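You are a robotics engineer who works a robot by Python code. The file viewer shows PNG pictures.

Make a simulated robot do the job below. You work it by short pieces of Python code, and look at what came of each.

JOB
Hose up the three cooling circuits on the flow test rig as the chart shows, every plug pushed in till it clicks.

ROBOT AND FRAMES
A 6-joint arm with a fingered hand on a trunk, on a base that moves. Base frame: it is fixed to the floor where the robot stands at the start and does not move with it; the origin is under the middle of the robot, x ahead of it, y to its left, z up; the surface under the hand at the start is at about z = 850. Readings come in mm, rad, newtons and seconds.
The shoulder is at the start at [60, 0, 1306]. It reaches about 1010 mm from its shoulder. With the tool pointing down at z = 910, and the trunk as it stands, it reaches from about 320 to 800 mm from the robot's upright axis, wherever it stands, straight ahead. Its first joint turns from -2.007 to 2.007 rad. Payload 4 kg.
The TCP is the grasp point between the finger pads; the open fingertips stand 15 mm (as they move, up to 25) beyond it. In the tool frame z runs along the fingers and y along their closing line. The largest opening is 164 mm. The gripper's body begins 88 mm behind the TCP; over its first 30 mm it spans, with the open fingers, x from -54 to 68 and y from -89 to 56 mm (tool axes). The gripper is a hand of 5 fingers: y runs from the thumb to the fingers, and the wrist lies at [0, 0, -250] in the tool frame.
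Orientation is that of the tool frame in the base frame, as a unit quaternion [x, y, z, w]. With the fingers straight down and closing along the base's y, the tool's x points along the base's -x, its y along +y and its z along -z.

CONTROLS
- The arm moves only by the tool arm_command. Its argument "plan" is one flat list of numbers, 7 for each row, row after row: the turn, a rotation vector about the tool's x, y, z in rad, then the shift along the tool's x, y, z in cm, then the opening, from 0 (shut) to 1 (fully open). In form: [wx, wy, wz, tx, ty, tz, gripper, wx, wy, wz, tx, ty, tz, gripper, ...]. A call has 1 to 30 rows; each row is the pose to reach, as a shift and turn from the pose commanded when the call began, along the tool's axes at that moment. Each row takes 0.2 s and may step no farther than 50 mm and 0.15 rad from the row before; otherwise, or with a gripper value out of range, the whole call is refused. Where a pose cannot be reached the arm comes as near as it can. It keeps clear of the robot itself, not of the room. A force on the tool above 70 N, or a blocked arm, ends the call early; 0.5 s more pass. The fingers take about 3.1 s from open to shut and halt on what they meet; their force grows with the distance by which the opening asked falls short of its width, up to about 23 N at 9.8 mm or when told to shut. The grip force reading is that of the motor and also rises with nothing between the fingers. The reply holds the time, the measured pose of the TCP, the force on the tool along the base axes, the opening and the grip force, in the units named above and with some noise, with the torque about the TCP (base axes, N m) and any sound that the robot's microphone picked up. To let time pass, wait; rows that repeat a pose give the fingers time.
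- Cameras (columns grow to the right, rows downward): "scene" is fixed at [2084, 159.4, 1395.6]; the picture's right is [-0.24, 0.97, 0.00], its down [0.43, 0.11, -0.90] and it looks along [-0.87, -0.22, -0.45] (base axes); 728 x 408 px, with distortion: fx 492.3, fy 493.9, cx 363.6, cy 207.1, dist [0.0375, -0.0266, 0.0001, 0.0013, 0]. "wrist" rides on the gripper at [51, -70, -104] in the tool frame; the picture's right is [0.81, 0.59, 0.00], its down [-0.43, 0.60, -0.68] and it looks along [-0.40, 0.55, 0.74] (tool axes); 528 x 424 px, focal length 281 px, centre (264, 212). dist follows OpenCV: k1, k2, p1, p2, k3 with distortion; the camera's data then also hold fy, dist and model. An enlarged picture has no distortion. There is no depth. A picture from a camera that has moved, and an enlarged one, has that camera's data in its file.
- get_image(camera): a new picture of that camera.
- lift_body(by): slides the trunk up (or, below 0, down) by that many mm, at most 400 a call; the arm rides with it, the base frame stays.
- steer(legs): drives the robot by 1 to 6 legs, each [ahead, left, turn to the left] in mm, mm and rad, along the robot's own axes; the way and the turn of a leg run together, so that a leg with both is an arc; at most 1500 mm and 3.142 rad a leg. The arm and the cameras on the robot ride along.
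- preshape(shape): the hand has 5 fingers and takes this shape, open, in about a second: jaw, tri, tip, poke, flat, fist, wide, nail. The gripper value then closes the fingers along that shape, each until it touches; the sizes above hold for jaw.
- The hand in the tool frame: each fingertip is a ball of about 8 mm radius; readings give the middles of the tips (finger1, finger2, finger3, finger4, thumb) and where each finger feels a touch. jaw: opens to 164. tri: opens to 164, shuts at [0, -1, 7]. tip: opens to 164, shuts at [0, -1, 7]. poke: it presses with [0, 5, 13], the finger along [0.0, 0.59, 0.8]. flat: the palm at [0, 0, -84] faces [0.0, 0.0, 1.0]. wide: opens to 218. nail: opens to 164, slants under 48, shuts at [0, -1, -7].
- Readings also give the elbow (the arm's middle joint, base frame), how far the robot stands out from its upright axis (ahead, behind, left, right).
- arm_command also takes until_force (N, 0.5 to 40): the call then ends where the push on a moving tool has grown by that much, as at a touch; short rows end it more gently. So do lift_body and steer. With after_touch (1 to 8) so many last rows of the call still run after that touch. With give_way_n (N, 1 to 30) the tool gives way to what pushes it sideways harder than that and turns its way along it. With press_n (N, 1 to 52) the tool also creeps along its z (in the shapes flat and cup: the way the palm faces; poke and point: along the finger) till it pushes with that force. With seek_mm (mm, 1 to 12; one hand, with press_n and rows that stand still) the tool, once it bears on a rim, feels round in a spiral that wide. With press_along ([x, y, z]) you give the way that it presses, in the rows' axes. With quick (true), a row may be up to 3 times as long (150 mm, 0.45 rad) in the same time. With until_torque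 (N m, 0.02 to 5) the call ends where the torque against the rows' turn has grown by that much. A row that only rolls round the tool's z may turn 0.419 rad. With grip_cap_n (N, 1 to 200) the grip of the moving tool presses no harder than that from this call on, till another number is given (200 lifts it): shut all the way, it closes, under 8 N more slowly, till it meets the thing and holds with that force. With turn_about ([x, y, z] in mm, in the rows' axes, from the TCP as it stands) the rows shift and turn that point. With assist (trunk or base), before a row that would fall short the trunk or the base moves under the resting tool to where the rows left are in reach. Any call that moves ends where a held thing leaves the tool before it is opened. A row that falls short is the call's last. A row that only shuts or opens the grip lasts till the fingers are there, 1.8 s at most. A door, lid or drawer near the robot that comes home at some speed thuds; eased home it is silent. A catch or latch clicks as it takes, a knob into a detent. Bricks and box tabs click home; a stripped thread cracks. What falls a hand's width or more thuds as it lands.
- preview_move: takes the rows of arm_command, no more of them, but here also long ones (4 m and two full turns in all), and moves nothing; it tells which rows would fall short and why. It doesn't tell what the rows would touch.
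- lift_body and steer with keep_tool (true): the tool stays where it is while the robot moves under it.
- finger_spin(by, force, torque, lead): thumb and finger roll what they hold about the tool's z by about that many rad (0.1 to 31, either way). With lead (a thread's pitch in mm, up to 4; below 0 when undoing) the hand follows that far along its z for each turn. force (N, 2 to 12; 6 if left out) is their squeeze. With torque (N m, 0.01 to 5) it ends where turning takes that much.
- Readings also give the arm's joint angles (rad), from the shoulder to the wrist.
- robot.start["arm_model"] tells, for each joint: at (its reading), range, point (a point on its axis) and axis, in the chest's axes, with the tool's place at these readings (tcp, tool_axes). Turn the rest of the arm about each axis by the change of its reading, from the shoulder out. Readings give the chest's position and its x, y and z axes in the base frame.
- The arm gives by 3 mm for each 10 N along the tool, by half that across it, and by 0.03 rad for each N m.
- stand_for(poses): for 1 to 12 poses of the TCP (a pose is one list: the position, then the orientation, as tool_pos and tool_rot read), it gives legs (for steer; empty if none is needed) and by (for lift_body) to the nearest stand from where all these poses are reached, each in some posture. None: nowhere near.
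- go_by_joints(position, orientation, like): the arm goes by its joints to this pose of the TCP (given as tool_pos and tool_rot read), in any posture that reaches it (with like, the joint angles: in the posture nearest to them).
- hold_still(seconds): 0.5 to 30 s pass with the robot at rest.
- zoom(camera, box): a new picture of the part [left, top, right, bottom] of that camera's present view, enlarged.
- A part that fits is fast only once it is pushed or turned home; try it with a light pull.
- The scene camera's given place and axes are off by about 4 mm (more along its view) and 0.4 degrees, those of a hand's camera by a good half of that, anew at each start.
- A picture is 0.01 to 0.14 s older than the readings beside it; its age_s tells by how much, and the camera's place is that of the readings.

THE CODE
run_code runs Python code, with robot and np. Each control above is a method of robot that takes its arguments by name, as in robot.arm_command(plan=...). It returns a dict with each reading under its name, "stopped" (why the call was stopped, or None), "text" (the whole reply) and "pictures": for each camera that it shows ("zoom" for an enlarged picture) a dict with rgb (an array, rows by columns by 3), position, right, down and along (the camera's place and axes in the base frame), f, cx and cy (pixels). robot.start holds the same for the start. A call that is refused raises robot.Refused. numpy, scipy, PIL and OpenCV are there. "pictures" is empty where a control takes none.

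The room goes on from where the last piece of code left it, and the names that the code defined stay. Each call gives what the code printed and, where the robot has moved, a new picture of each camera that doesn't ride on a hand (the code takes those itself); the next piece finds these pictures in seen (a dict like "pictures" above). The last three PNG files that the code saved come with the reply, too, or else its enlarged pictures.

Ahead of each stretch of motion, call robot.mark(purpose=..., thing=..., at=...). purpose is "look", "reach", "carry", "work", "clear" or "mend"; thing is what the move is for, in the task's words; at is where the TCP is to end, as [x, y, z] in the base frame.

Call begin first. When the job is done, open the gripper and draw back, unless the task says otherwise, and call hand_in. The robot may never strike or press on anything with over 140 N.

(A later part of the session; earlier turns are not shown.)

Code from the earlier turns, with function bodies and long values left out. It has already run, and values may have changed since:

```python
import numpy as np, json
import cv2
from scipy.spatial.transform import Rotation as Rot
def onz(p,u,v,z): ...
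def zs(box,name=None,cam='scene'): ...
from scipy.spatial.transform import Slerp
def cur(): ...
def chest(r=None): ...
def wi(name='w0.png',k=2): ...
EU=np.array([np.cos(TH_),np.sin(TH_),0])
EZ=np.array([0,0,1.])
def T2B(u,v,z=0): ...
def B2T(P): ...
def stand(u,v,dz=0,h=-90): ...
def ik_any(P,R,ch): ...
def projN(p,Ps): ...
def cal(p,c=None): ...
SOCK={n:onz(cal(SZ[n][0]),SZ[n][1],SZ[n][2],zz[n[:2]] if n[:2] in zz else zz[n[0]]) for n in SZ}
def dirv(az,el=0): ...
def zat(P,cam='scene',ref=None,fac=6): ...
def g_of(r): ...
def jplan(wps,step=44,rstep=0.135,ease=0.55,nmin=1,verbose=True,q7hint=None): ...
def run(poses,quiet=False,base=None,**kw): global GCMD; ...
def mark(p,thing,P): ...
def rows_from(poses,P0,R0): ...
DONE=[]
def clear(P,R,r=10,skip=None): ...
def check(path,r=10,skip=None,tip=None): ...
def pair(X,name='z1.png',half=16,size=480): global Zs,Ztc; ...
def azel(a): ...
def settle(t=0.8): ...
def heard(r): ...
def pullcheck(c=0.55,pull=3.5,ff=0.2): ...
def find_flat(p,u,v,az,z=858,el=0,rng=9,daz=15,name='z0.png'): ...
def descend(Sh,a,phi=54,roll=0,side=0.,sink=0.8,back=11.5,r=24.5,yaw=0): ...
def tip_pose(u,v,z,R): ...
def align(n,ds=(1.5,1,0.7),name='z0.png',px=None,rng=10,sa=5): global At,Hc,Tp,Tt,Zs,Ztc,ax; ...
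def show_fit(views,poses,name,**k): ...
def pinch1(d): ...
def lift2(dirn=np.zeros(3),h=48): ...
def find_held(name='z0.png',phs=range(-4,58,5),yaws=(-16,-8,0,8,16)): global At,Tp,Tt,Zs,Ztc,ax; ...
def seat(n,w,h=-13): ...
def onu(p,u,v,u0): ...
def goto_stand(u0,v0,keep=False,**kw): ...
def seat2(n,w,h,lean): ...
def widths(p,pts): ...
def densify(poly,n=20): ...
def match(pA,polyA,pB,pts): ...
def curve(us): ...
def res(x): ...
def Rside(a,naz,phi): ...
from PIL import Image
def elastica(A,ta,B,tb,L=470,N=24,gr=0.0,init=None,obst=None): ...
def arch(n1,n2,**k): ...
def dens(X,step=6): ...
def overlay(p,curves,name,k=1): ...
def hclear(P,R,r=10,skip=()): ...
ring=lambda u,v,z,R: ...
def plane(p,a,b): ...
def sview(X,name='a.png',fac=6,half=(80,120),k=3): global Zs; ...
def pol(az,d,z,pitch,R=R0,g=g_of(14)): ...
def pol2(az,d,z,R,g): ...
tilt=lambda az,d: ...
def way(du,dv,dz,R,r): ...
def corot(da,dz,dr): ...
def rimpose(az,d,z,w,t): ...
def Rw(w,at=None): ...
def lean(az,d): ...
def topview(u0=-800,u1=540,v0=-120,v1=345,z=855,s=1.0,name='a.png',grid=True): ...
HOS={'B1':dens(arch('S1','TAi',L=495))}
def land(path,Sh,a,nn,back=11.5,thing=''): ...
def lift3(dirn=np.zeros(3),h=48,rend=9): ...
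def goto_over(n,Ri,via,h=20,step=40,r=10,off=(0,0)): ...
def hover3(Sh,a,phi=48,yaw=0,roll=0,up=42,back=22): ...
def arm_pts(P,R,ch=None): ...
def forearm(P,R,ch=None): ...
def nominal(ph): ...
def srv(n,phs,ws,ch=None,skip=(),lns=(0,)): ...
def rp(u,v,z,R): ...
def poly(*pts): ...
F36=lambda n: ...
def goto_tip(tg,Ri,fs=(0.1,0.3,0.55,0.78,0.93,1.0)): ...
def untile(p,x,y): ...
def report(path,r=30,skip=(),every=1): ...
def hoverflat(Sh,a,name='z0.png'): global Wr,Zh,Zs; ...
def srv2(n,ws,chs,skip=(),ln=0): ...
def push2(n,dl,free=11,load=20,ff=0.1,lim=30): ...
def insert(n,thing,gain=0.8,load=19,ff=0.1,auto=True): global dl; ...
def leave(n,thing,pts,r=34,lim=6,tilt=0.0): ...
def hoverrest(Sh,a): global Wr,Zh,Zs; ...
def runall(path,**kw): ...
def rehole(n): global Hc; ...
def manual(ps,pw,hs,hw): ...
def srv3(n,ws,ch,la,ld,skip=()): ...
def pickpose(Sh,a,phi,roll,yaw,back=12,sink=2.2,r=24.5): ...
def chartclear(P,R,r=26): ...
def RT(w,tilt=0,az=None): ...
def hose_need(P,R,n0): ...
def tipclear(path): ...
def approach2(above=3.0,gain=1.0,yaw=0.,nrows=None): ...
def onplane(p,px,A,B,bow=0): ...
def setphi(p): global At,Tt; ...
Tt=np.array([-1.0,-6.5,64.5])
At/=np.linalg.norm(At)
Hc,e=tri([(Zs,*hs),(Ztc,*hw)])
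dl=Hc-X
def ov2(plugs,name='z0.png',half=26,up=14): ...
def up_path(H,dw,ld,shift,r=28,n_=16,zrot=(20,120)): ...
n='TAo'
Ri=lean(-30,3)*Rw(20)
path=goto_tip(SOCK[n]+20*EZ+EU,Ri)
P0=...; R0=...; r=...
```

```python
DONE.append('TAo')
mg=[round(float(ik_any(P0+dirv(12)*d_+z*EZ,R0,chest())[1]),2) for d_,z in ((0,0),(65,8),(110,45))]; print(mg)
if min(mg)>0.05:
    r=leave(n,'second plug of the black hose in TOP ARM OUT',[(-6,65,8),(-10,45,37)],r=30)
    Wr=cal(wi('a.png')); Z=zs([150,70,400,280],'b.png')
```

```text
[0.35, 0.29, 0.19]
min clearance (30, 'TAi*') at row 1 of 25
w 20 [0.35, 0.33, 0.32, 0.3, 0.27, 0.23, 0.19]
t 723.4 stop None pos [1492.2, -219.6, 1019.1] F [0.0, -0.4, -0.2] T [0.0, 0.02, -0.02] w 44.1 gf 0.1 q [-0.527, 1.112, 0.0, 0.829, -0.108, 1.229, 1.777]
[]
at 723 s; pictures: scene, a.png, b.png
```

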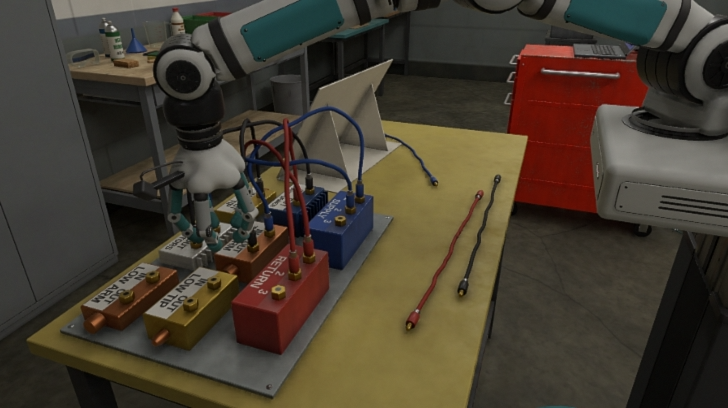

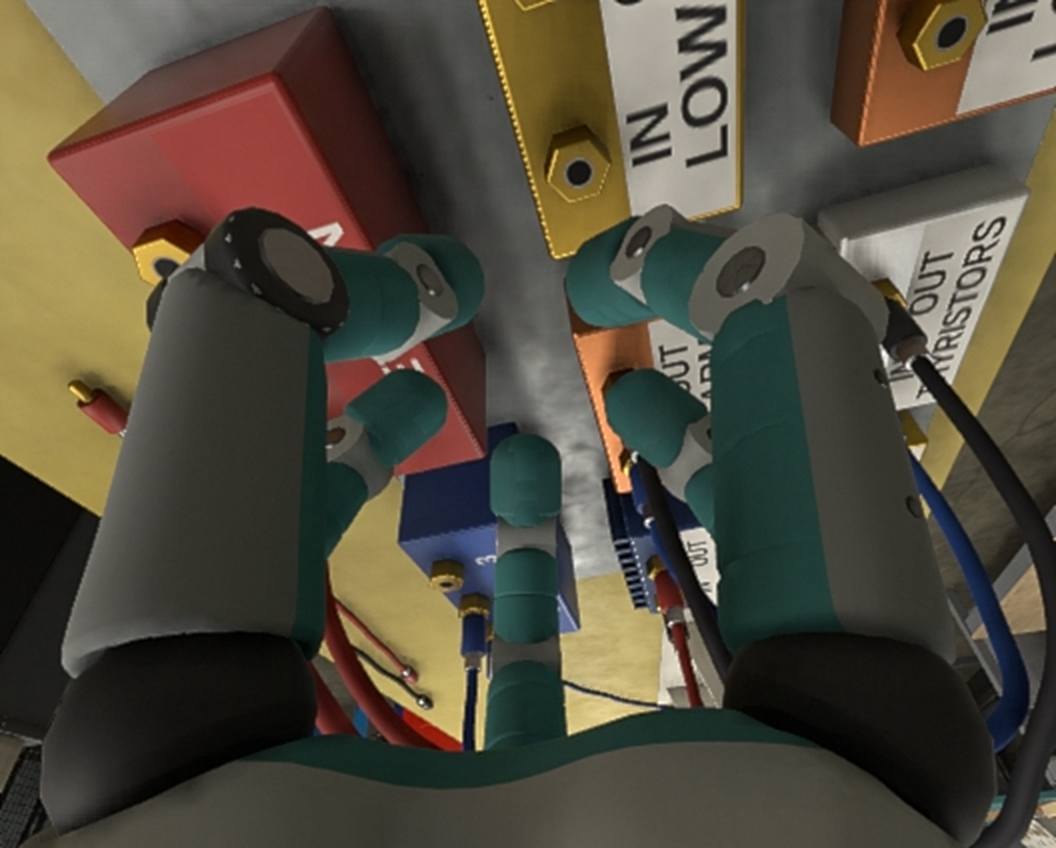

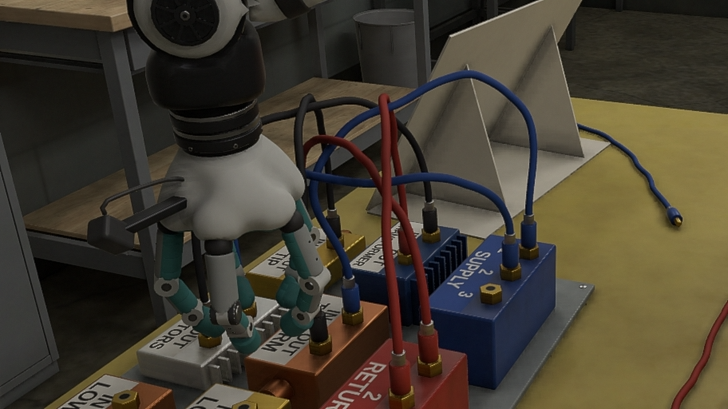

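```python
HOS['K1']=poly(F36('TTi'),(25,-220,1025),(75,-193,1098),(133,-162,1118),(198,-127,1098),(243,-104,1035),F36('TAo'))
Zc=cal(Z); im=Zc['rgb'].copy()
for H in HOS.values():
    for q in projN(Zc,H): cv2.circle(im,(int(q[0]),int(q[1])),1,(0,255,0),-1)
Image.fromarray(im).resize((1456,int(1456*im.shape[0]/im.shape[1]))).save('b.png')
for p_ in (15,27):
    setphi(p_); print('phi',p_); srv3('S3',(0,15,30,45,60,75,90),stand(37,622,-47),90,0)
X=onz(Zc,676,218,858); print(B2T(X)); Zs=zat(X); t=B2T(X); x=find_flat(Zs,t[0]-15,t[1]-6,22,daz=18); Sh,a=T2B(x[0],x[1],858),dirv(x[2])
TV=topview(v0=-300)
```

```text
phi 15
S3 w 0 0.55 (32, 'S2*') [{'B2': (-6, 78), 'Rd2': (10, 2)}, {'B2': (-8, 74), 'Rd1': (32, 3), 'Rd2': (14, -9)}] {} cam [ 268.  -17. 1083.]
S3 w 15 0.64 (28, 'S2*') [{'B2': (-4, 100), 'Rd2': (20, 10)}, {'B2': (-3, 95), 'Rd1': (36, 17), 'Rd2': (22, -16)}] {} cam [ 279.   15. 1083.]
S3 w 30 0.72 (24, 'S2*') [{'B2': (-2, 118)}, {'B2': (4, 109), 'Rd2': (33, 14)}] {} cam [ 281.   47. 1083.]
S3 w 45 0.65 (22, 'S2*') [{'B2': (4, 130)}, {'B2': (5, 120)}] {} cam [ 274.   79. 1083.]
S3 w 60 0.6 (21, 'S2*') [{'B2': (5, 139)}, {'B2': (-2, 128)}] {} cam [ 260.  109. 1083.]
S3 w 75 0.55 (22, 'S2*') [{'B2': (1, 145)}, {'B2': (-8, 131)}] {} cam [ 238.  133. 1083.]
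S3 w 90 0.53 (16, 'S2*') [{'B1': (26, 143), 'B2': (-3, 145)}, {'B2': (-13, 129)}] {} cam [ 210.  151. 1083.]
phi 27
S3 w 0 0.39 (34, 'S') [{'B2': (-1, 90), 'Rd1': (29, 22), 'Rd2': (0, -2)}, {'B2': (3, 96), 'Rd1': (14, 2), 'Rd2': (6, -1)}] {} cam [ 287.  -17. 1055.]
S3 w 15 0.53 (32, 'S2*') [{'B2': (3, 114), 'Rd2': (14, -1)}, {'B2': (10, 116), 'Rd1': (23, 5), 'Rd2': (18, -19)}] {} cam [ 297.   19. 1055.]
S3 w 30 0.67 (28, 'S2*') [{'B2': (9, 131), 'Rd2': (32, 26)}, {'B2': (16, 129), 'Rd1': (35, 27), 'Rd2': (35, 13)}] {} cam [ 297.   56. 1055.]
S3 w 45 0.59 (25, 'S2*') [{'B2': (15, 144)}, {'B2': (14, 140)}] {} cam [ 287.   92. 1055.]
S3 w 60 0.49 (23, 'S2*') [{'B2': (10, 152)}, {'B2': (8, 145)}] {} cam [ 269.  125. 1055.]
S3 w 75 0.42 (23, 'S2*') [{'B2': (5, 154)}, {'B2': (2, 144)}] {} cam [ 243.  151. 1055.]
S3 w 90 0.37 (16, 'S2*') [{'B2': (2, 152)}, {'B2': (-5, 141)}] {} cam [ 210.  170. 1055.]
[-274.29  132.33  858.  ]
plug shoulder u,v,az,z,el [-291.88  122.4    27.18  858.      0.  ] res 0.09 [85]
at 723 s; pictures: b.png, z0.png, a.png
```

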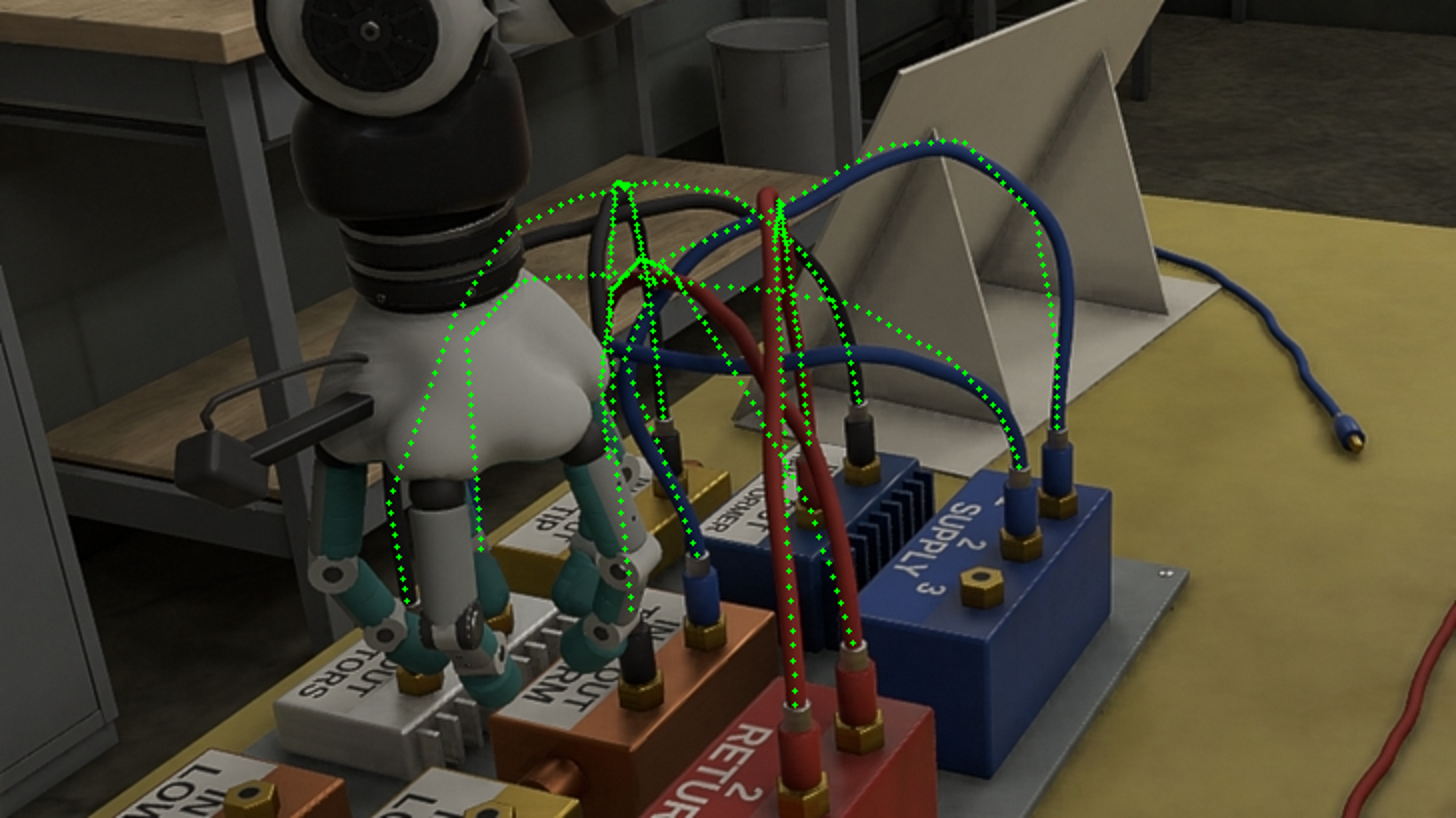

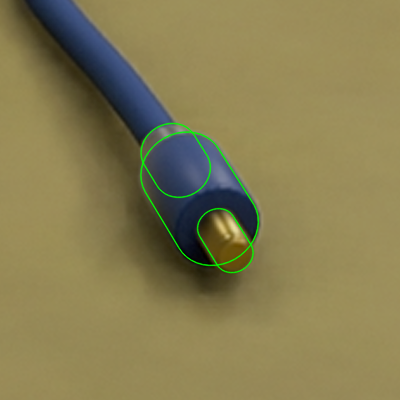

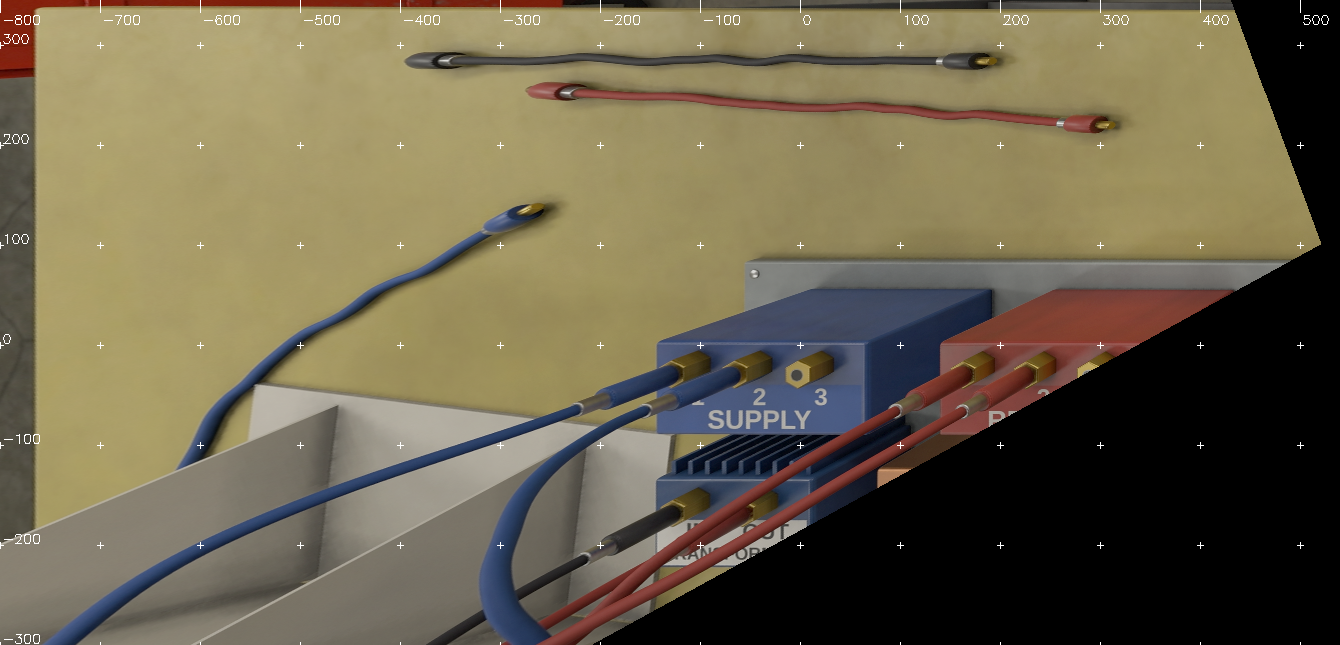

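```python
HOS['B2']=poly(F36('S2'),(117,27,1026),(139,0,1052),(163,-35,1056),(185,-80,1055),(198,-125,1062),(200,-170,1072),(198,-208,1050),(195,-223,985),F36('THi'))
Ph,Rp=hover3(Sh,a,54,0,0); Pg,Rg=pickpose(Sh,a,54,0,0)
setphi(20); Ri=Rw(33)
for u0 in (37,0,-50,-100): print(u0,[round(float(ik_any(P,R,stand(u0,623,-47))[1]),2) for P,R in ((Ph+30*EZ,Rp),(Ph,Rp),(Pg,Rg),(SOCK['S3']-Ri.apply(Tt),Ri),(SOCK['S3']+80*EZ-Ri.apply(Tt),Ri))])
```

```text
37 [-0.18, -0.15, -0.06, 0.69, 0.58]
0 [-0.09, -0.06, 0.03, 0.68, 0.54]
-50 [0.01, 0.04, 0.13, 0.62, 0.48]
-100 [0.09, 0.12, 0.21, 0.55, 0.42]
at 723 s; pictures: none, as the robot has not moved
```

```python
P0,R0=cur(); sl=Slerp([0,1],Rot.concatenate([R0,Rp]))
path=jplan([(T2B(385,-70,1110),lean(110,6)*R0,g_of(31)),(T2B(360,50,1175),lean(110,5)*R0,g_of(31)),(T2B(200,150,1160),sl(0.25),g_of(31)),(T2B(-70,150,1075),sl(0.6),g_of(32))]); check(path); report(path)
hc=min(min(min(v) for v in hclear(P,R,32).values()) for P,R,g in path); txt=robot.preview_move(plan=rows_from(path[:30],*cur()))['text']; print(hc,txt[:100])
if hc>25 and txt.startswith('every'):
    mark('reach','blue hose plug',Ph)
    r=run(path); print(heard(r)); r=goto_stand(-92,624)
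    P0,R0=cur(); sl=Slerp([0,1],Rot.concatenate([R0,Rp]))
    path=jplan([(T2B(-295,120,975),sl(0.8),g_of(32)),(Ph,Rp,g_of(32))]); check(path); report(path)
    r=run(path); print(heard(r)); Sh,a=hoverflat(Sh,a); print(B2T(Sh),azel(a))
```

```text
rows 19 joint margins [1.34 0.47 0.56 2.61 0.18 1.12] q end [0.38 0.4  0.   1.95 0.25 1.06 0.61]
min clearance (71, 'R2*') at row 1 of 19
{'B1': (50, 109), 'B2': (122, 202), 'Rd1': (62, 211), 'Rd2': (56, 177), 'K2': (143, 248), 'K1': (82, 221)} forearm {'B1': 215, 'B2': 242, 'Rd1': 197, 'Rd2': 168, 'K2': 259, 'K1': 218, 'chart': 260}
50 every row is in reach
fingertips at the last pose, as now bent (base frame): [[1093.0, 22.0, 1070.0]
t 728.4 stop None pos [1073.2, 48.4, 1072.8] F [-0.5, 0.5, 0.5] T [-0.02, 0.06, -0.02] w 47.1 gf 0.1 q [0.37, 0.391, 0.0, 1.969, 0.251, 1.044, 0.611]
[]
t 730.1 stop None pos [948.6, 59.2, 1072.9] F [-0.3, 0.1, 0.8] T [0.02, -0.02, 0.03] w 47.1 gf 0.0 q [0.374, 0.396, 0.0, 1.963, 0.253, 1.052, 0.609]
leg [   0.48 -128.7     0.  ] now [ -87.19  623.93 1258.9 ] -90.5 []
rows 7 joint margins [1.37 0.75 0.64 2.57 0.1  2.42] q end [0.59 1.07 0.   1.33 0.3  1.31 0.34]
min clearance (37, 'table') at row 7 of 7
{'B1': (230, 227), 'B2': (289, 305), 'Rd1': (388, 382), 'Rd2': (317, 316), 'K2': (280, 298), 'K1': (366, 366)} forearm {'B1': 352, 'B2': 434, 'Rd1': 485, 'Rd2': 426, 'K2': 400, 'K1': 452, 'chart': 89}
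t 732.0 stop None pos [830.7, 33.3, 918.1] F [0.9, 0.4, 0.0] T [0.04, -0.02, 0.0] w 47.1 gf 0.1 q [0.588, 1.059, 0.0, 1.351, 0.295, 1.306, 0.332]
[]
plug shoulder u,v,az,z,el [-292.22  122.24   27.77  858.     -0.  ] res 0.23 [129]
[-292.22  122.24  858.  ] (np.float64(27.768178472315196), np.float64(0.0))
at 732 s; pictures: scene, a.png, z0.png
```

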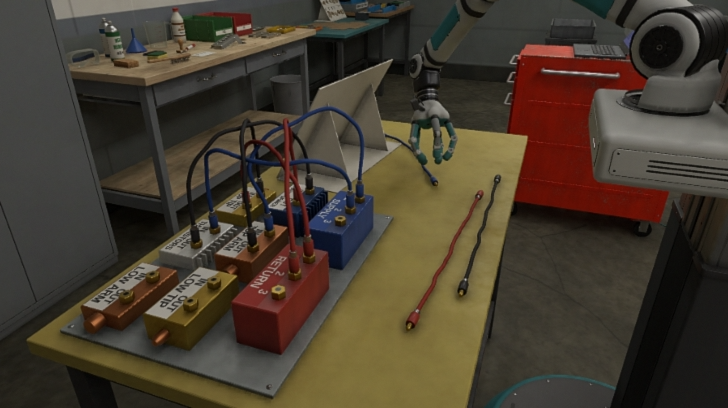

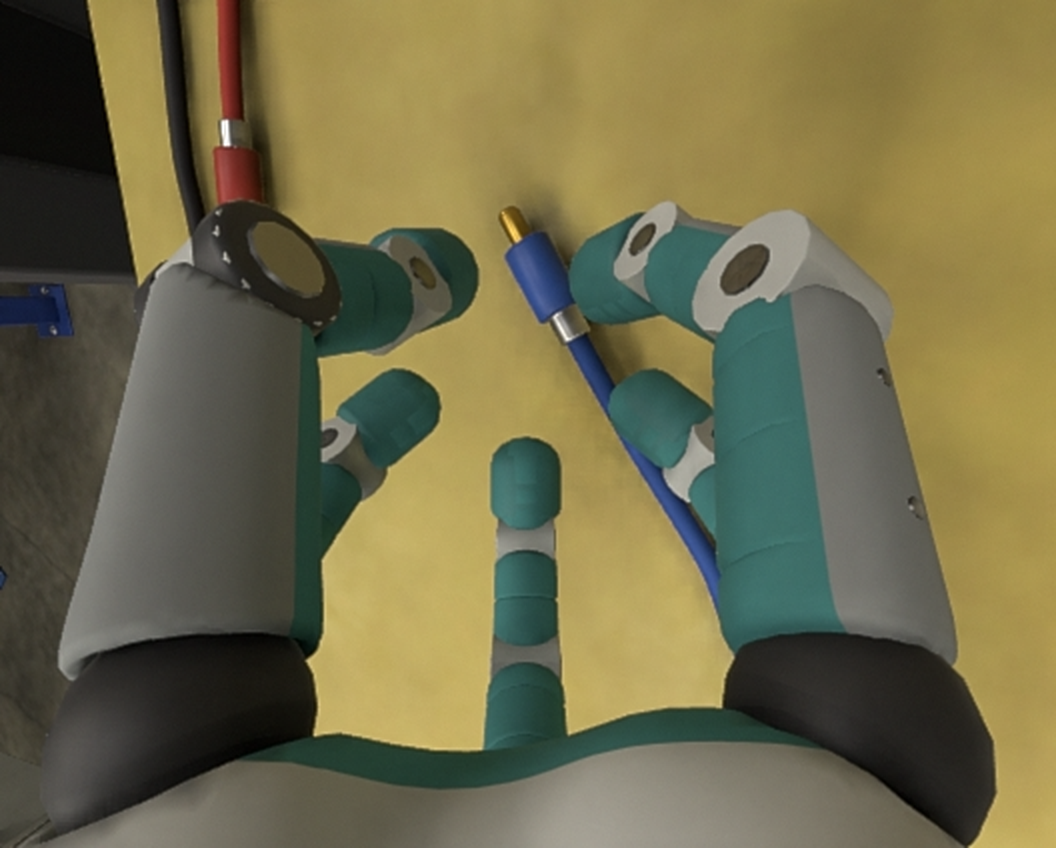

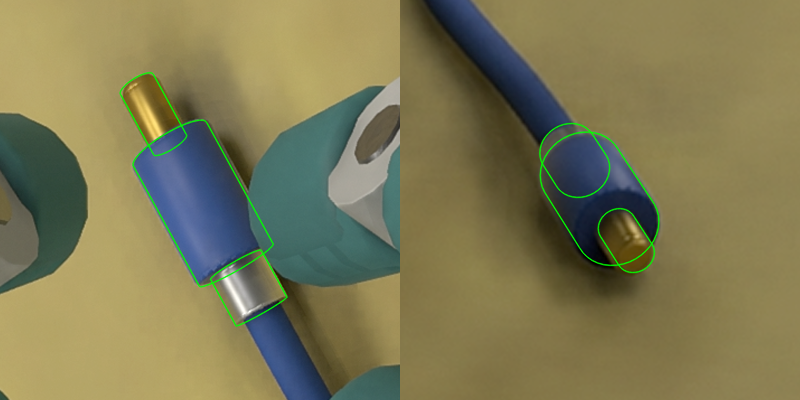

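```python
path,nn=descend(Sh,a,phi=54,sink=0.6,back=13); check(path)
r=land(path,Sh,a,nn,13,'blue hose plug')
```

```text
min clearance (-2, 'table') at row 6 of 6
t 733.6 stop None pos [850.0, 38.5, 875.1] F [-0.1, -0.1, 2.0] T [0.0, 0.05, -0.01] w 31.8 gf 0.1 q [0.565, 1.124, 0.0, 1.365, 0.309, 1.23, 0.33]
[[22.9, -8.1, 5.7], [12.2, 17.8, 5.8], [-14.5, 18.9, 6.2], [-22.9, -7.6, 6.4], [0.1, -24.1, 7.1]] [None, [12.7, 26.0, 12.1], [-14.2, 26.2, 11.5], None, None] []
tips z 859.5 858.7 ahead 0.5 side 1.7 down -1.1
at 734 s; pictures: scene, z1.png
```

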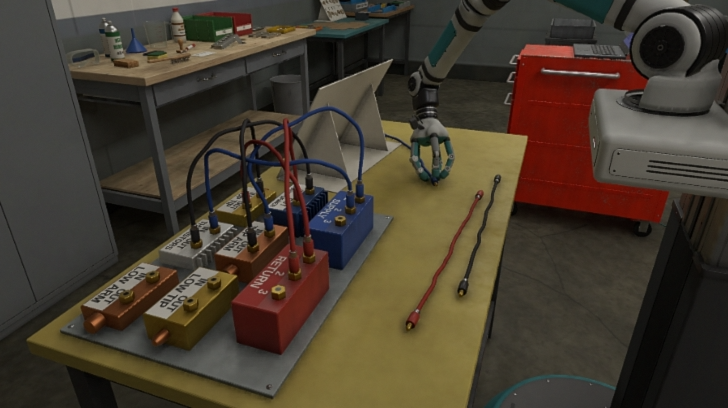

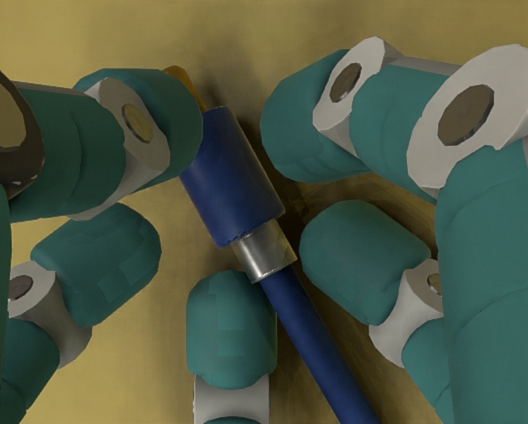

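```python
r=pinch1(nn*2.6-a*3.2-np.cross(nn,a)*0.8)
mark('carry','blue hose plug',cur()[0]+55*(EZ+0.2*dirv(40)))
r=lift3(dirv(40)*0.2,h=55,rend=9); settle(3.0); find_held(); print(Tt,At)
```

```text
t 735.4 stop None pos [846.8, 37.0, 873.2] F [-0.5, -0.1, -0.8] T [0.03, -0.03, 0.01] w 17.4 gf 0.0 q [0.569, 1.133, 0.0, 1.353, 0.305, 1.234, 0.328]
[[14.4, -3.5, 5.9], [11.2, 10.9, 6.1], [-11.6, 13.2, 6.2], [-13.7, -4.5, 6.0], [0.4, -15.0, 6.3]] None
t 737.6 stop None pos [856.6, 42.6, 926.3] F [0.2, 0.0, -0.8] T [0.04, 0.02, 0.02] w 0.0 gf 2.2 q [0.564, 0.997, 0.0, 1.457, 0.307, 1.262, 0.342]
[[8.7, -1.4, 11.0], [6.4, 9.7, 10.9], [-12.6, 12.5, 9.3], [-7.6, -0.8, 10.9], [-0.1, -9.5, 10.1]] None
coarse 16 0 3.38 e 0.0
tip [-253.61  150.8   877.85] axis(uvz) [ 0.72  0.42 -0.56] res 0.18 [123, 40] | tool: shoulder [-6.26  7.29 26.34] axis [-0.03 -0.35  0.94] phi 20.3
spacing 19.3 behind shoulder 16.7 axis outside pinch by 2.1 side -2.6
[-7.61 -6.22 62.9 ] [-0.03 -0.35  0.94]
at 740 s; pictures: scene, z0.png
```

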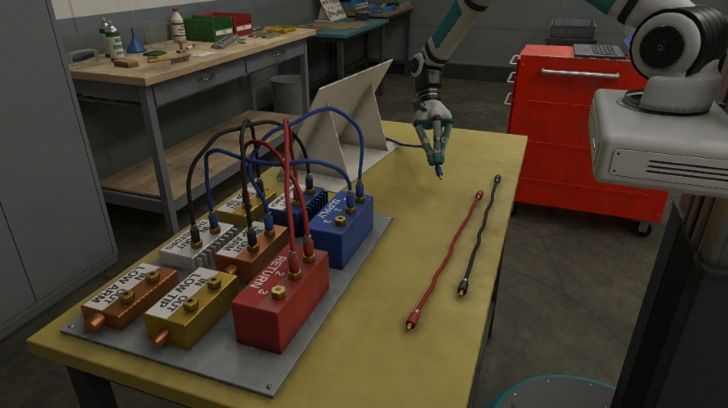

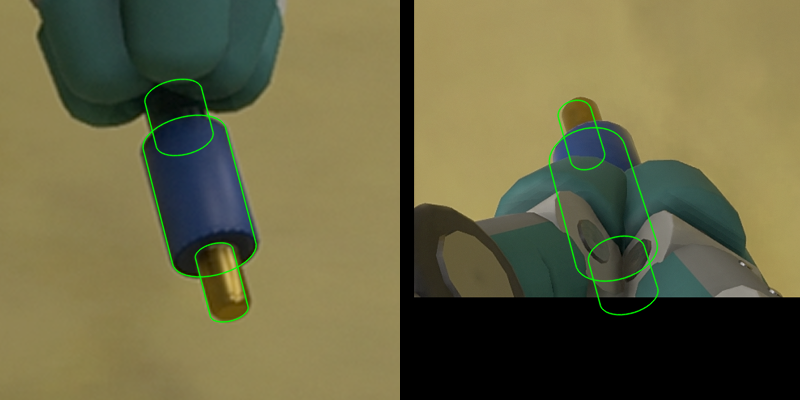

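```python
n='S3'; t=B2T(SOCK[n]); srv3(n,(25,33,40),chest(),60,1)
Ri=Rw(34)
wps=[tip_pose(-165,210,975,RT(25,40,15)),tip_pose(0,205,1020,RT(15,30,0)),tip_pose(135,130,1022,RT(26,12,0)),tip_pose(160,58,1003,RT(33,2,0)),tip_pose(t[0],t[1],t[2]+20,Ri)]
path=jplan(wps,step=36); check(path); report(path); print(tipclear(path))
print(robot.preview_move(plan=rows_from(path[:30],*cur()))['text'][:100])
```

```text
S3 w 25 0.55 (32, 'S2*') [{'B2': (12, 137), 'Rd2': (27, 27)}, {'B2': (8, 128), 'Rd1': (32, 29), 'Rd2': (27, 6)}] {} cam [ 294.   43. 1076.]
S3 w 33 0.61 (31, 'S2*') [{'B2': (15, 146)}, {'B2': (12, 136), 'Rd2': (34, 24)}] {} cam [ 293.   62. 1075.]
S3 w 40 0.67 (30, 'S2*') [{'B2': (18, 152)}, {'B2': (16, 141)}] {} cam [ 289.   78. 1075.]
rows 21 joint margins [1.32 0.32 0.13 2.38 0.17 1.09] q end [-0.62  0.66  0.    1.66 -0.48  0.84  1.91]
min clearance (55, 'S2*') at row 21 of 21
{'B1': (53, 149), 'B2': (14, 144), 'Rd1': (34, 66), 'Rd2': (34, 39), 'K2': (161, 261), 'K1': (113, 163)} forearm {'B1': 142, 'B2': 195, 'Rd1': 176, 'Rd2': 135, 'K2': 274, 'K1': 225, 'chart': 110}
[324, 309, 292, 279, 270, 262, 238, 212, 189, 171, 162, 160, 152, 137, 122, 100, 75, 54, 39, 32, 32]
every row is in reach
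fingertips at the last pose, as now bent (base frame): [[1306.0, -91.0, 1021.0
at 742 s; pictures: scene
```

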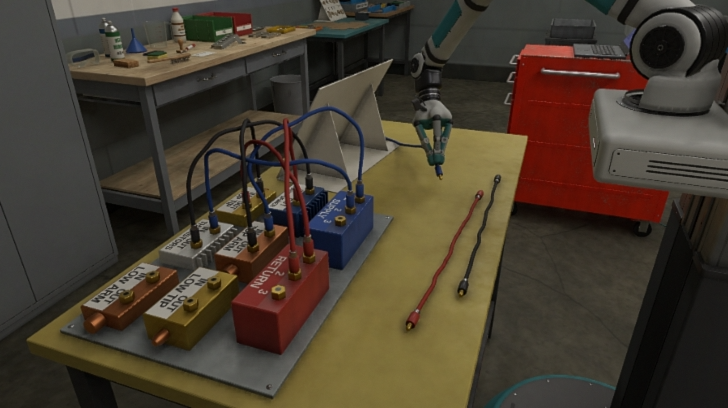

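```python
mark('carry','blue hose plug to SUPPLY 3',path[-1][0])
pa=jplan([wps[0],tip_pose(-75,212,1005,RT(20,35,8))],step=30)
r=run(pa,until_force=3); print(heard(r),r['fingertips']); Z=zs([300,90,480,210],'b.png')
```

```text
rows 11 joint margins [1.39 0.42 0.17 2.39 0.17 2.35] q end [0.21 0.1  0.   2.4  0.47 0.69 0.66]
t 754.2 stop None pos [1056.4, 104.3, 1066.2] F [0.4, -0.1, -0.4] T [0.02, 0.0, 0.02] w 0.0 gf 7.7 q [0.218, 0.108, 0.0, 2.393, 0.478, 0.695, 0.646]
[] [[6.8, -1.4, 10.8], [5.8, 9.2, 11.9], [-13.2, 10.5, 7.9], [-6.2, 2.7, 10.1], [0.2, -8.0, 9.8]]
at 754 s; pictures: scene, b.png
```

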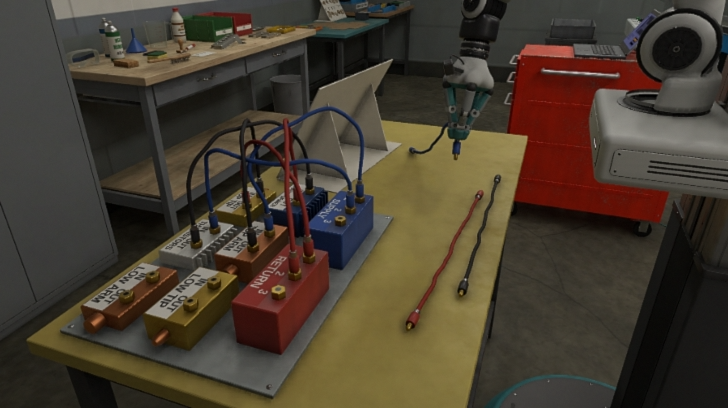

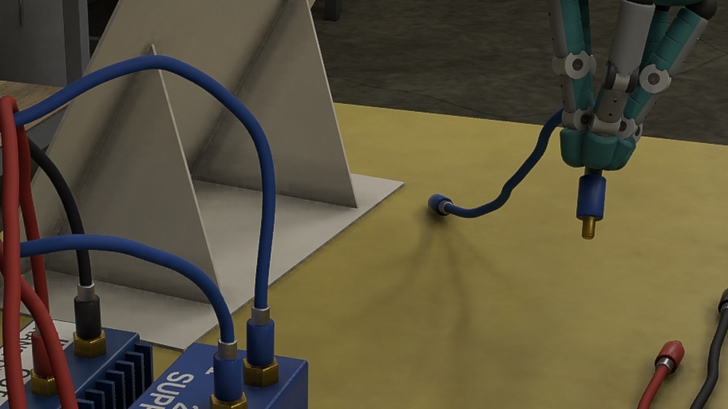

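```python
path=jplan([tip_pose(70,212,1022,RT(15,28,0)),tip_pose(160,155,1025,RT(26,12,0)),tip_pose(163,65,1003,RT(33,2,0)),tip_pose(t[0],t[1],t[2]+20,Ri)],step=36); check(path); report(path)
r=run(path); print(heard(r),r['fingertips']); settle(0.8)
d=align(n); Z=zs([260,70,480,260],'b.png')
```

```text
rows 14 joint margins [1.3  0.34 0.16 2.38 0.55 1.02] q end [-0.62  0.67  0.    1.66 -0.48  0.84  1.91]
min clearance (55, 'S2*') at row 14 of 14
{'B1': (54, 150), 'B2': (14, 144), 'Rd1': (34, 66), 'Rd2': (34, 39), 'K2': (161, 261), 'K1': (113, 163)} forearm {'B1': 149, 'B2': 204, 'Rd1': 185, 'Rd2': 144, 'K2': 281, 'K1': 233, 'chart': 350}
t 759.8 stop None pos [1302.8, -81.3, 1028.0] F [0.1, -0.3, -0.8] T [0.02, -0.05, -0.02] w 0.0 gf 7.8 q [-0.62, 0.651, 0.0, 1.684, -0.49, 0.836, 1.922]
[] [[6.8, -1.4, 10.8], [5.8, 9.2, 11.9], [-13.2, 10.5, 7.9], [-6.2, 2.7, 10.1], [0.2, -8.0, 9.8]]
coarse 3.32 (0, 0) 0.41
tip [156.23  40.01 965.88] axis(uvz) [ 0.04 -0.   -1.  ] res 0.16 [90, 47] | tool: shoulder [-4.6   8.12 27.03] axis [-0.01 -0.38  0.93] phi 22.1
spacing 19.5 behind shoulder 16.5 axis outside pinch by 4.8 side -0.8
hole [157.79  38.69 948.47] vs map [2.38 0.32 0.97] e 0.73 r,score [(5.17, 0.37), (5.21, 0.47)] | hole-tip [  1.56  -1.33 -17.41] tilt 2.2
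at 762 s; pictures: scene, z0.png, b.png
```

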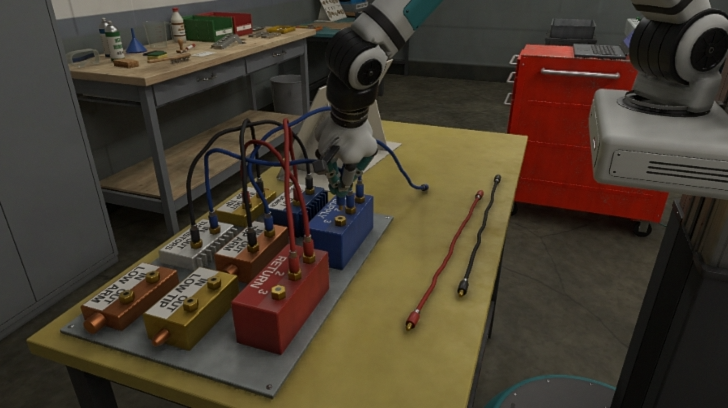

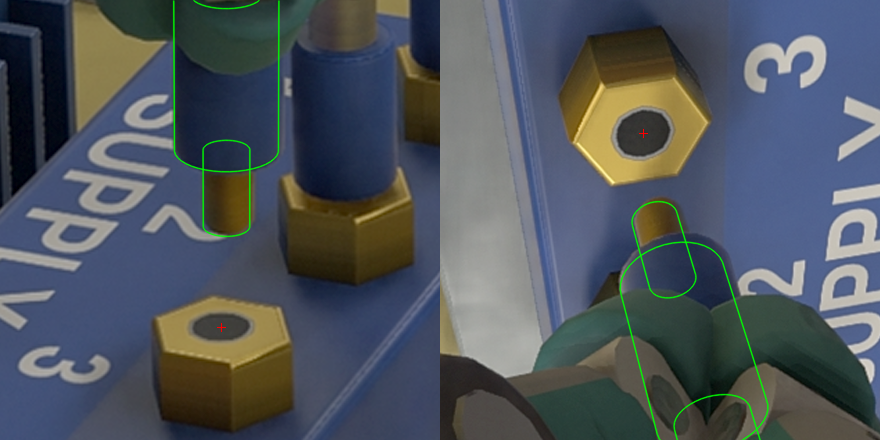

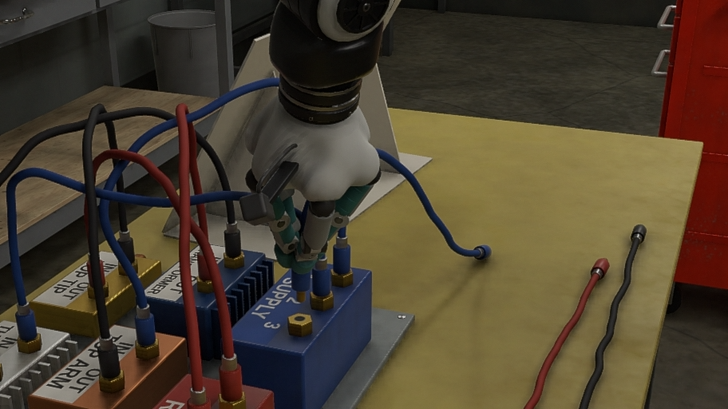

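```python
mark('carry','blue hose plug to SUPPLY 3',cur()[0]-14*EZ)
insert(n,'blue hose plug in SUPPLY 3',gain=0.8,auto=False)
```

```text
t 763.6 stop None pos [1305.5, -84.3, 1013.6] F [-0.1, -0.4, 0.4] T [-0.01, 0.01, 0.02] w 0.0 gf 7.7 q [-0.634, 0.702, 0.0, 1.646, -0.518, 0.853, 1.951]
tip [159.88  37.54 952.52] axis(uvz) [ 0.01  0.   -1.  ] res 0.1 [79, 48] | tool: shoulder [-3.17  5.94 25.3 ] axis [-0.01 -0.38  0.92] phi 22.5
hole-tip [-2.09  1.15 -4.05]
at 765 s; pictures: scene, b.png, z0.png
```

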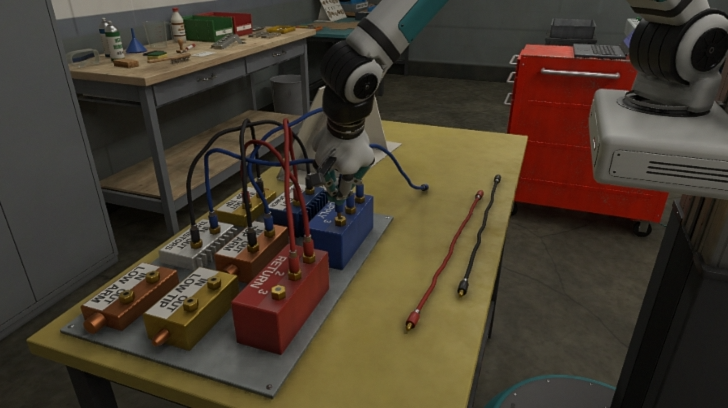

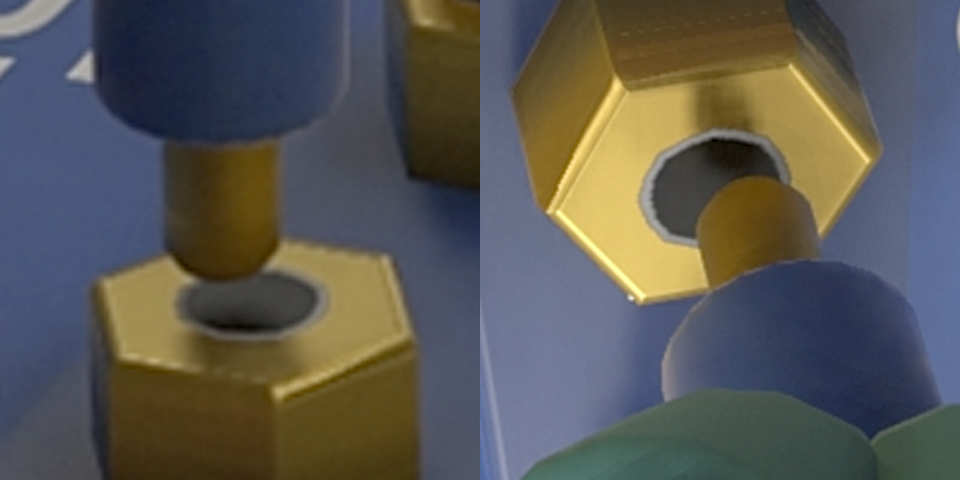

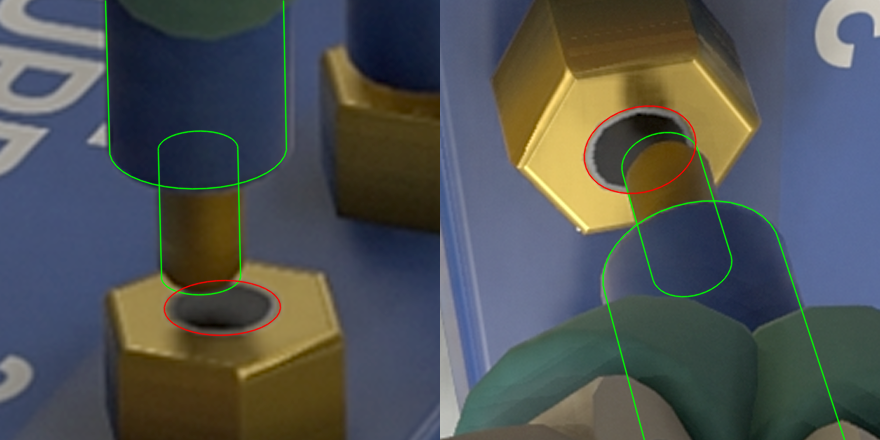

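```python
d2=manual((202,280),(668-440,172),(222,307),(640-440,150)); dl=(dl+d2)/2; print(dl)
mark('work','blue hose plug in SUPPLY 3',cur()[0]-21*EZ)
r=push2(n,np.r_[dl[:2]*0.9,0],free=9-dl[2],load=19,ff=0.1)
if 'snap' in r['text']:
    mark('work','blue hose plug in SUPPLY 3',cur()[0]+5*EZ)
    r=pullcheck(c=0.62,pull=5); pair(Hc+8*EZ,half=28); Wr=cal(wi('a.png'))
    P0,R0=cur()
    for d_,z in ((0,0),(40,5),(80,15),(120,45)):
        P=P0+dirv(55)*d_+z*EZ; print(d_,hclear(P,R0,30),clear(P,R0,30,n))
```

```text
hole-tip [ 1.39  2.35 -1.77] [0.18310372407568026, 0.1831037240756324]
[-0.18  1.77 -2.91]
t 768.8 stop None pos [1306.5, -80.4, 991.4] F [0.0, -0.3, 19.6] T [-0.1, 0.33, 0.01] w 0.0 gf 7.8 q [-0.639, 0.744, 0.0, 1.651, -0.553, 0.817, 1.995]
HEARD ['heard: snap'] moved [  1.07   3.88 -21.41] [[7.1, 0.8, 10.0], [5.0, 10.1, 11.9], [-13.2, 10.5, 7.9], [-5.5, 2.1, 8.6], [0.2, -8.0, 9.8]]
t 771.0 stop None pos [1304.6, -83.1, 995.8] F [0.5, 1.4, -3.0] T [0.05, -0.07, -0.01] w 0.0 gf 7.6 q [-0.632, 0.73, 0.0, 1.651, -0.538, 0.829, 1.972]
moved [-1.9 -2.7  4.4] []
0 {'B1': (55, 169), 'B2': (8, 139), 'Rd1': (26, 41), 'Rd2': (34, 24), 'K2': (159, 266), 'K1': (105, 154)} (26, 'S2*')
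40 {'B1': (88, 205), 'B2': (45, 177), 'Rd1': (25, 77), 'Rd2': (47, 54), 'K2': (198, 305), 'K1': (132, 193)} (43, 'R1*')
80 {'B1': (124, 240), 'B2': (83, 216), 'Rd1': (48, 116), 'Rd2': (54, 90), 'K2': (237, 344), 'K1': (159, 233)} (47, 'R1*')
120 {'B1': (154, 274), 'B2': (123, 259), 'Rd1': (82, 166), 'Rd2': (81, 136), 'K2': (276, 384), 'K1': (194, 278)} (82, 'R1*')
at 772 s; pictures: scene, z1.png, a.png
```

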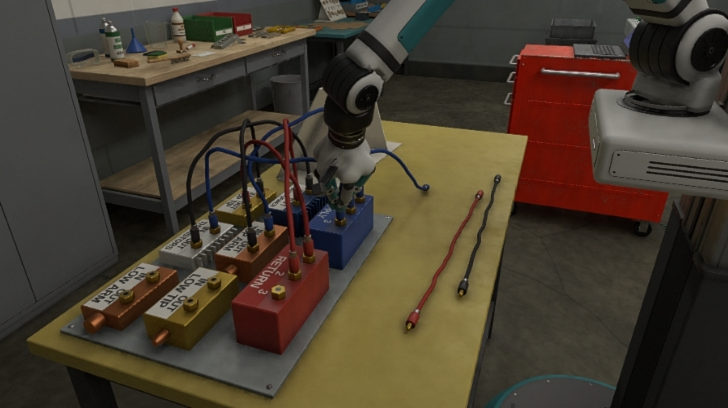

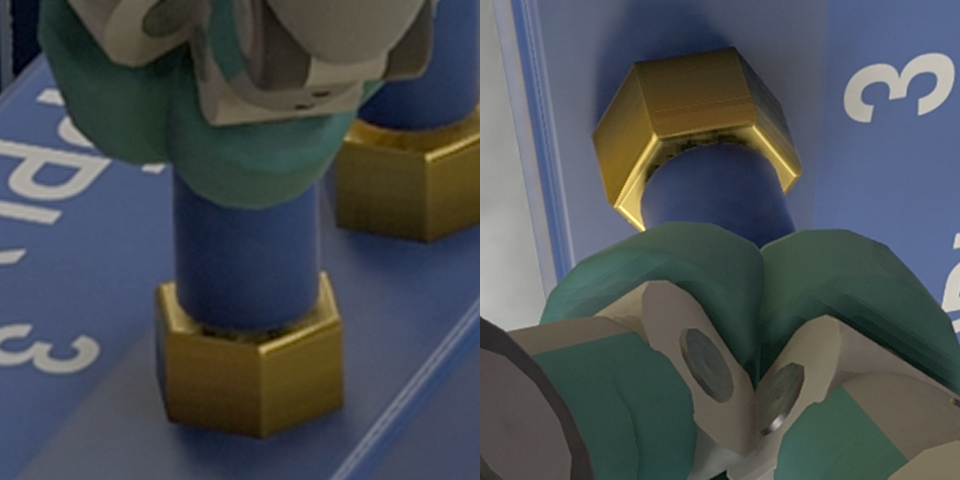

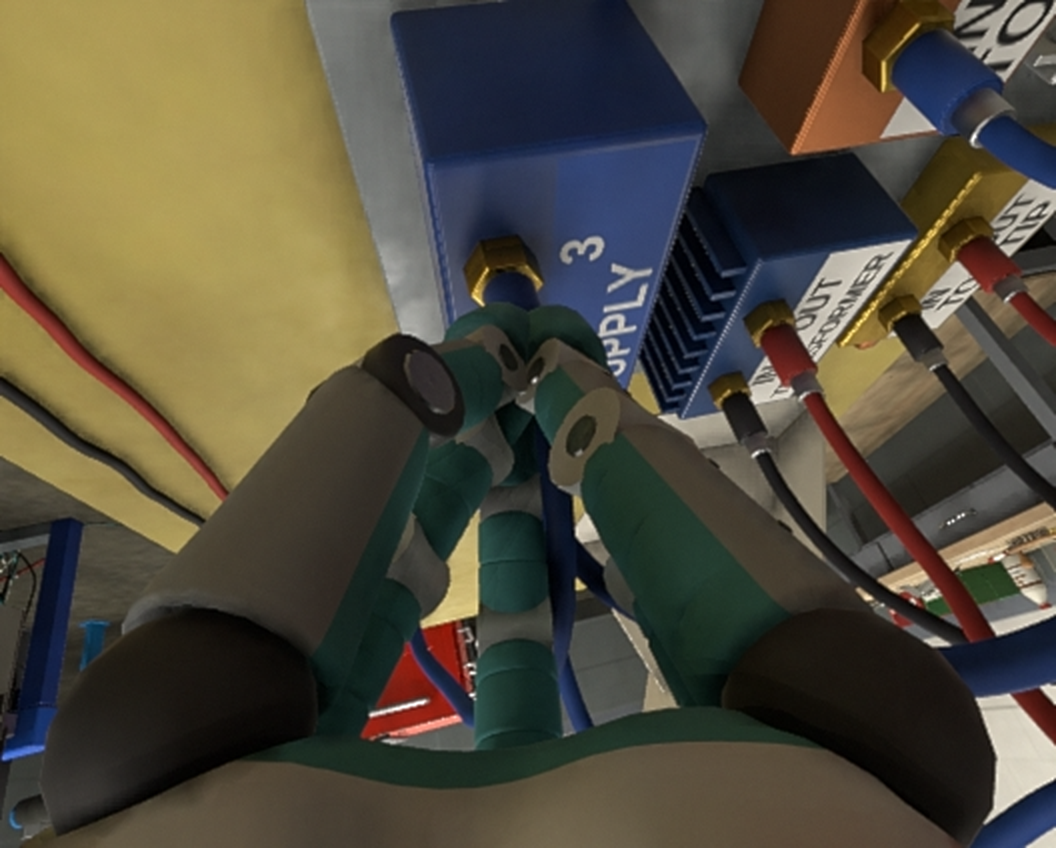

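```python
DONE.append('S3')
r=leave(n,'blue hose plug in SUPPLY 3',[(10,50,10),(35,60,35)],r=31)
Wr=cal(wi('a.png')); Z=zs([260,70,480,260],'b.png')
```

```text
min clearance (28, 'S2*') at row 1 of 25
w 34 [0.59, 0.57, 0.56, 0.55, 0.53, 0.52, 0.51]
t 778.2 stop None pos [1370.7, 0.9, 1041.1] F [0.3, 0.3, -0.1] T [-0.01, -0.04, -0.01] w 45.6 gf 0.0 q [-0.819, 0.583, 0.0, 1.773, -0.49, 0.915, 2.107]
[]
at 778 s; pictures: scene, a.png, b.png
```

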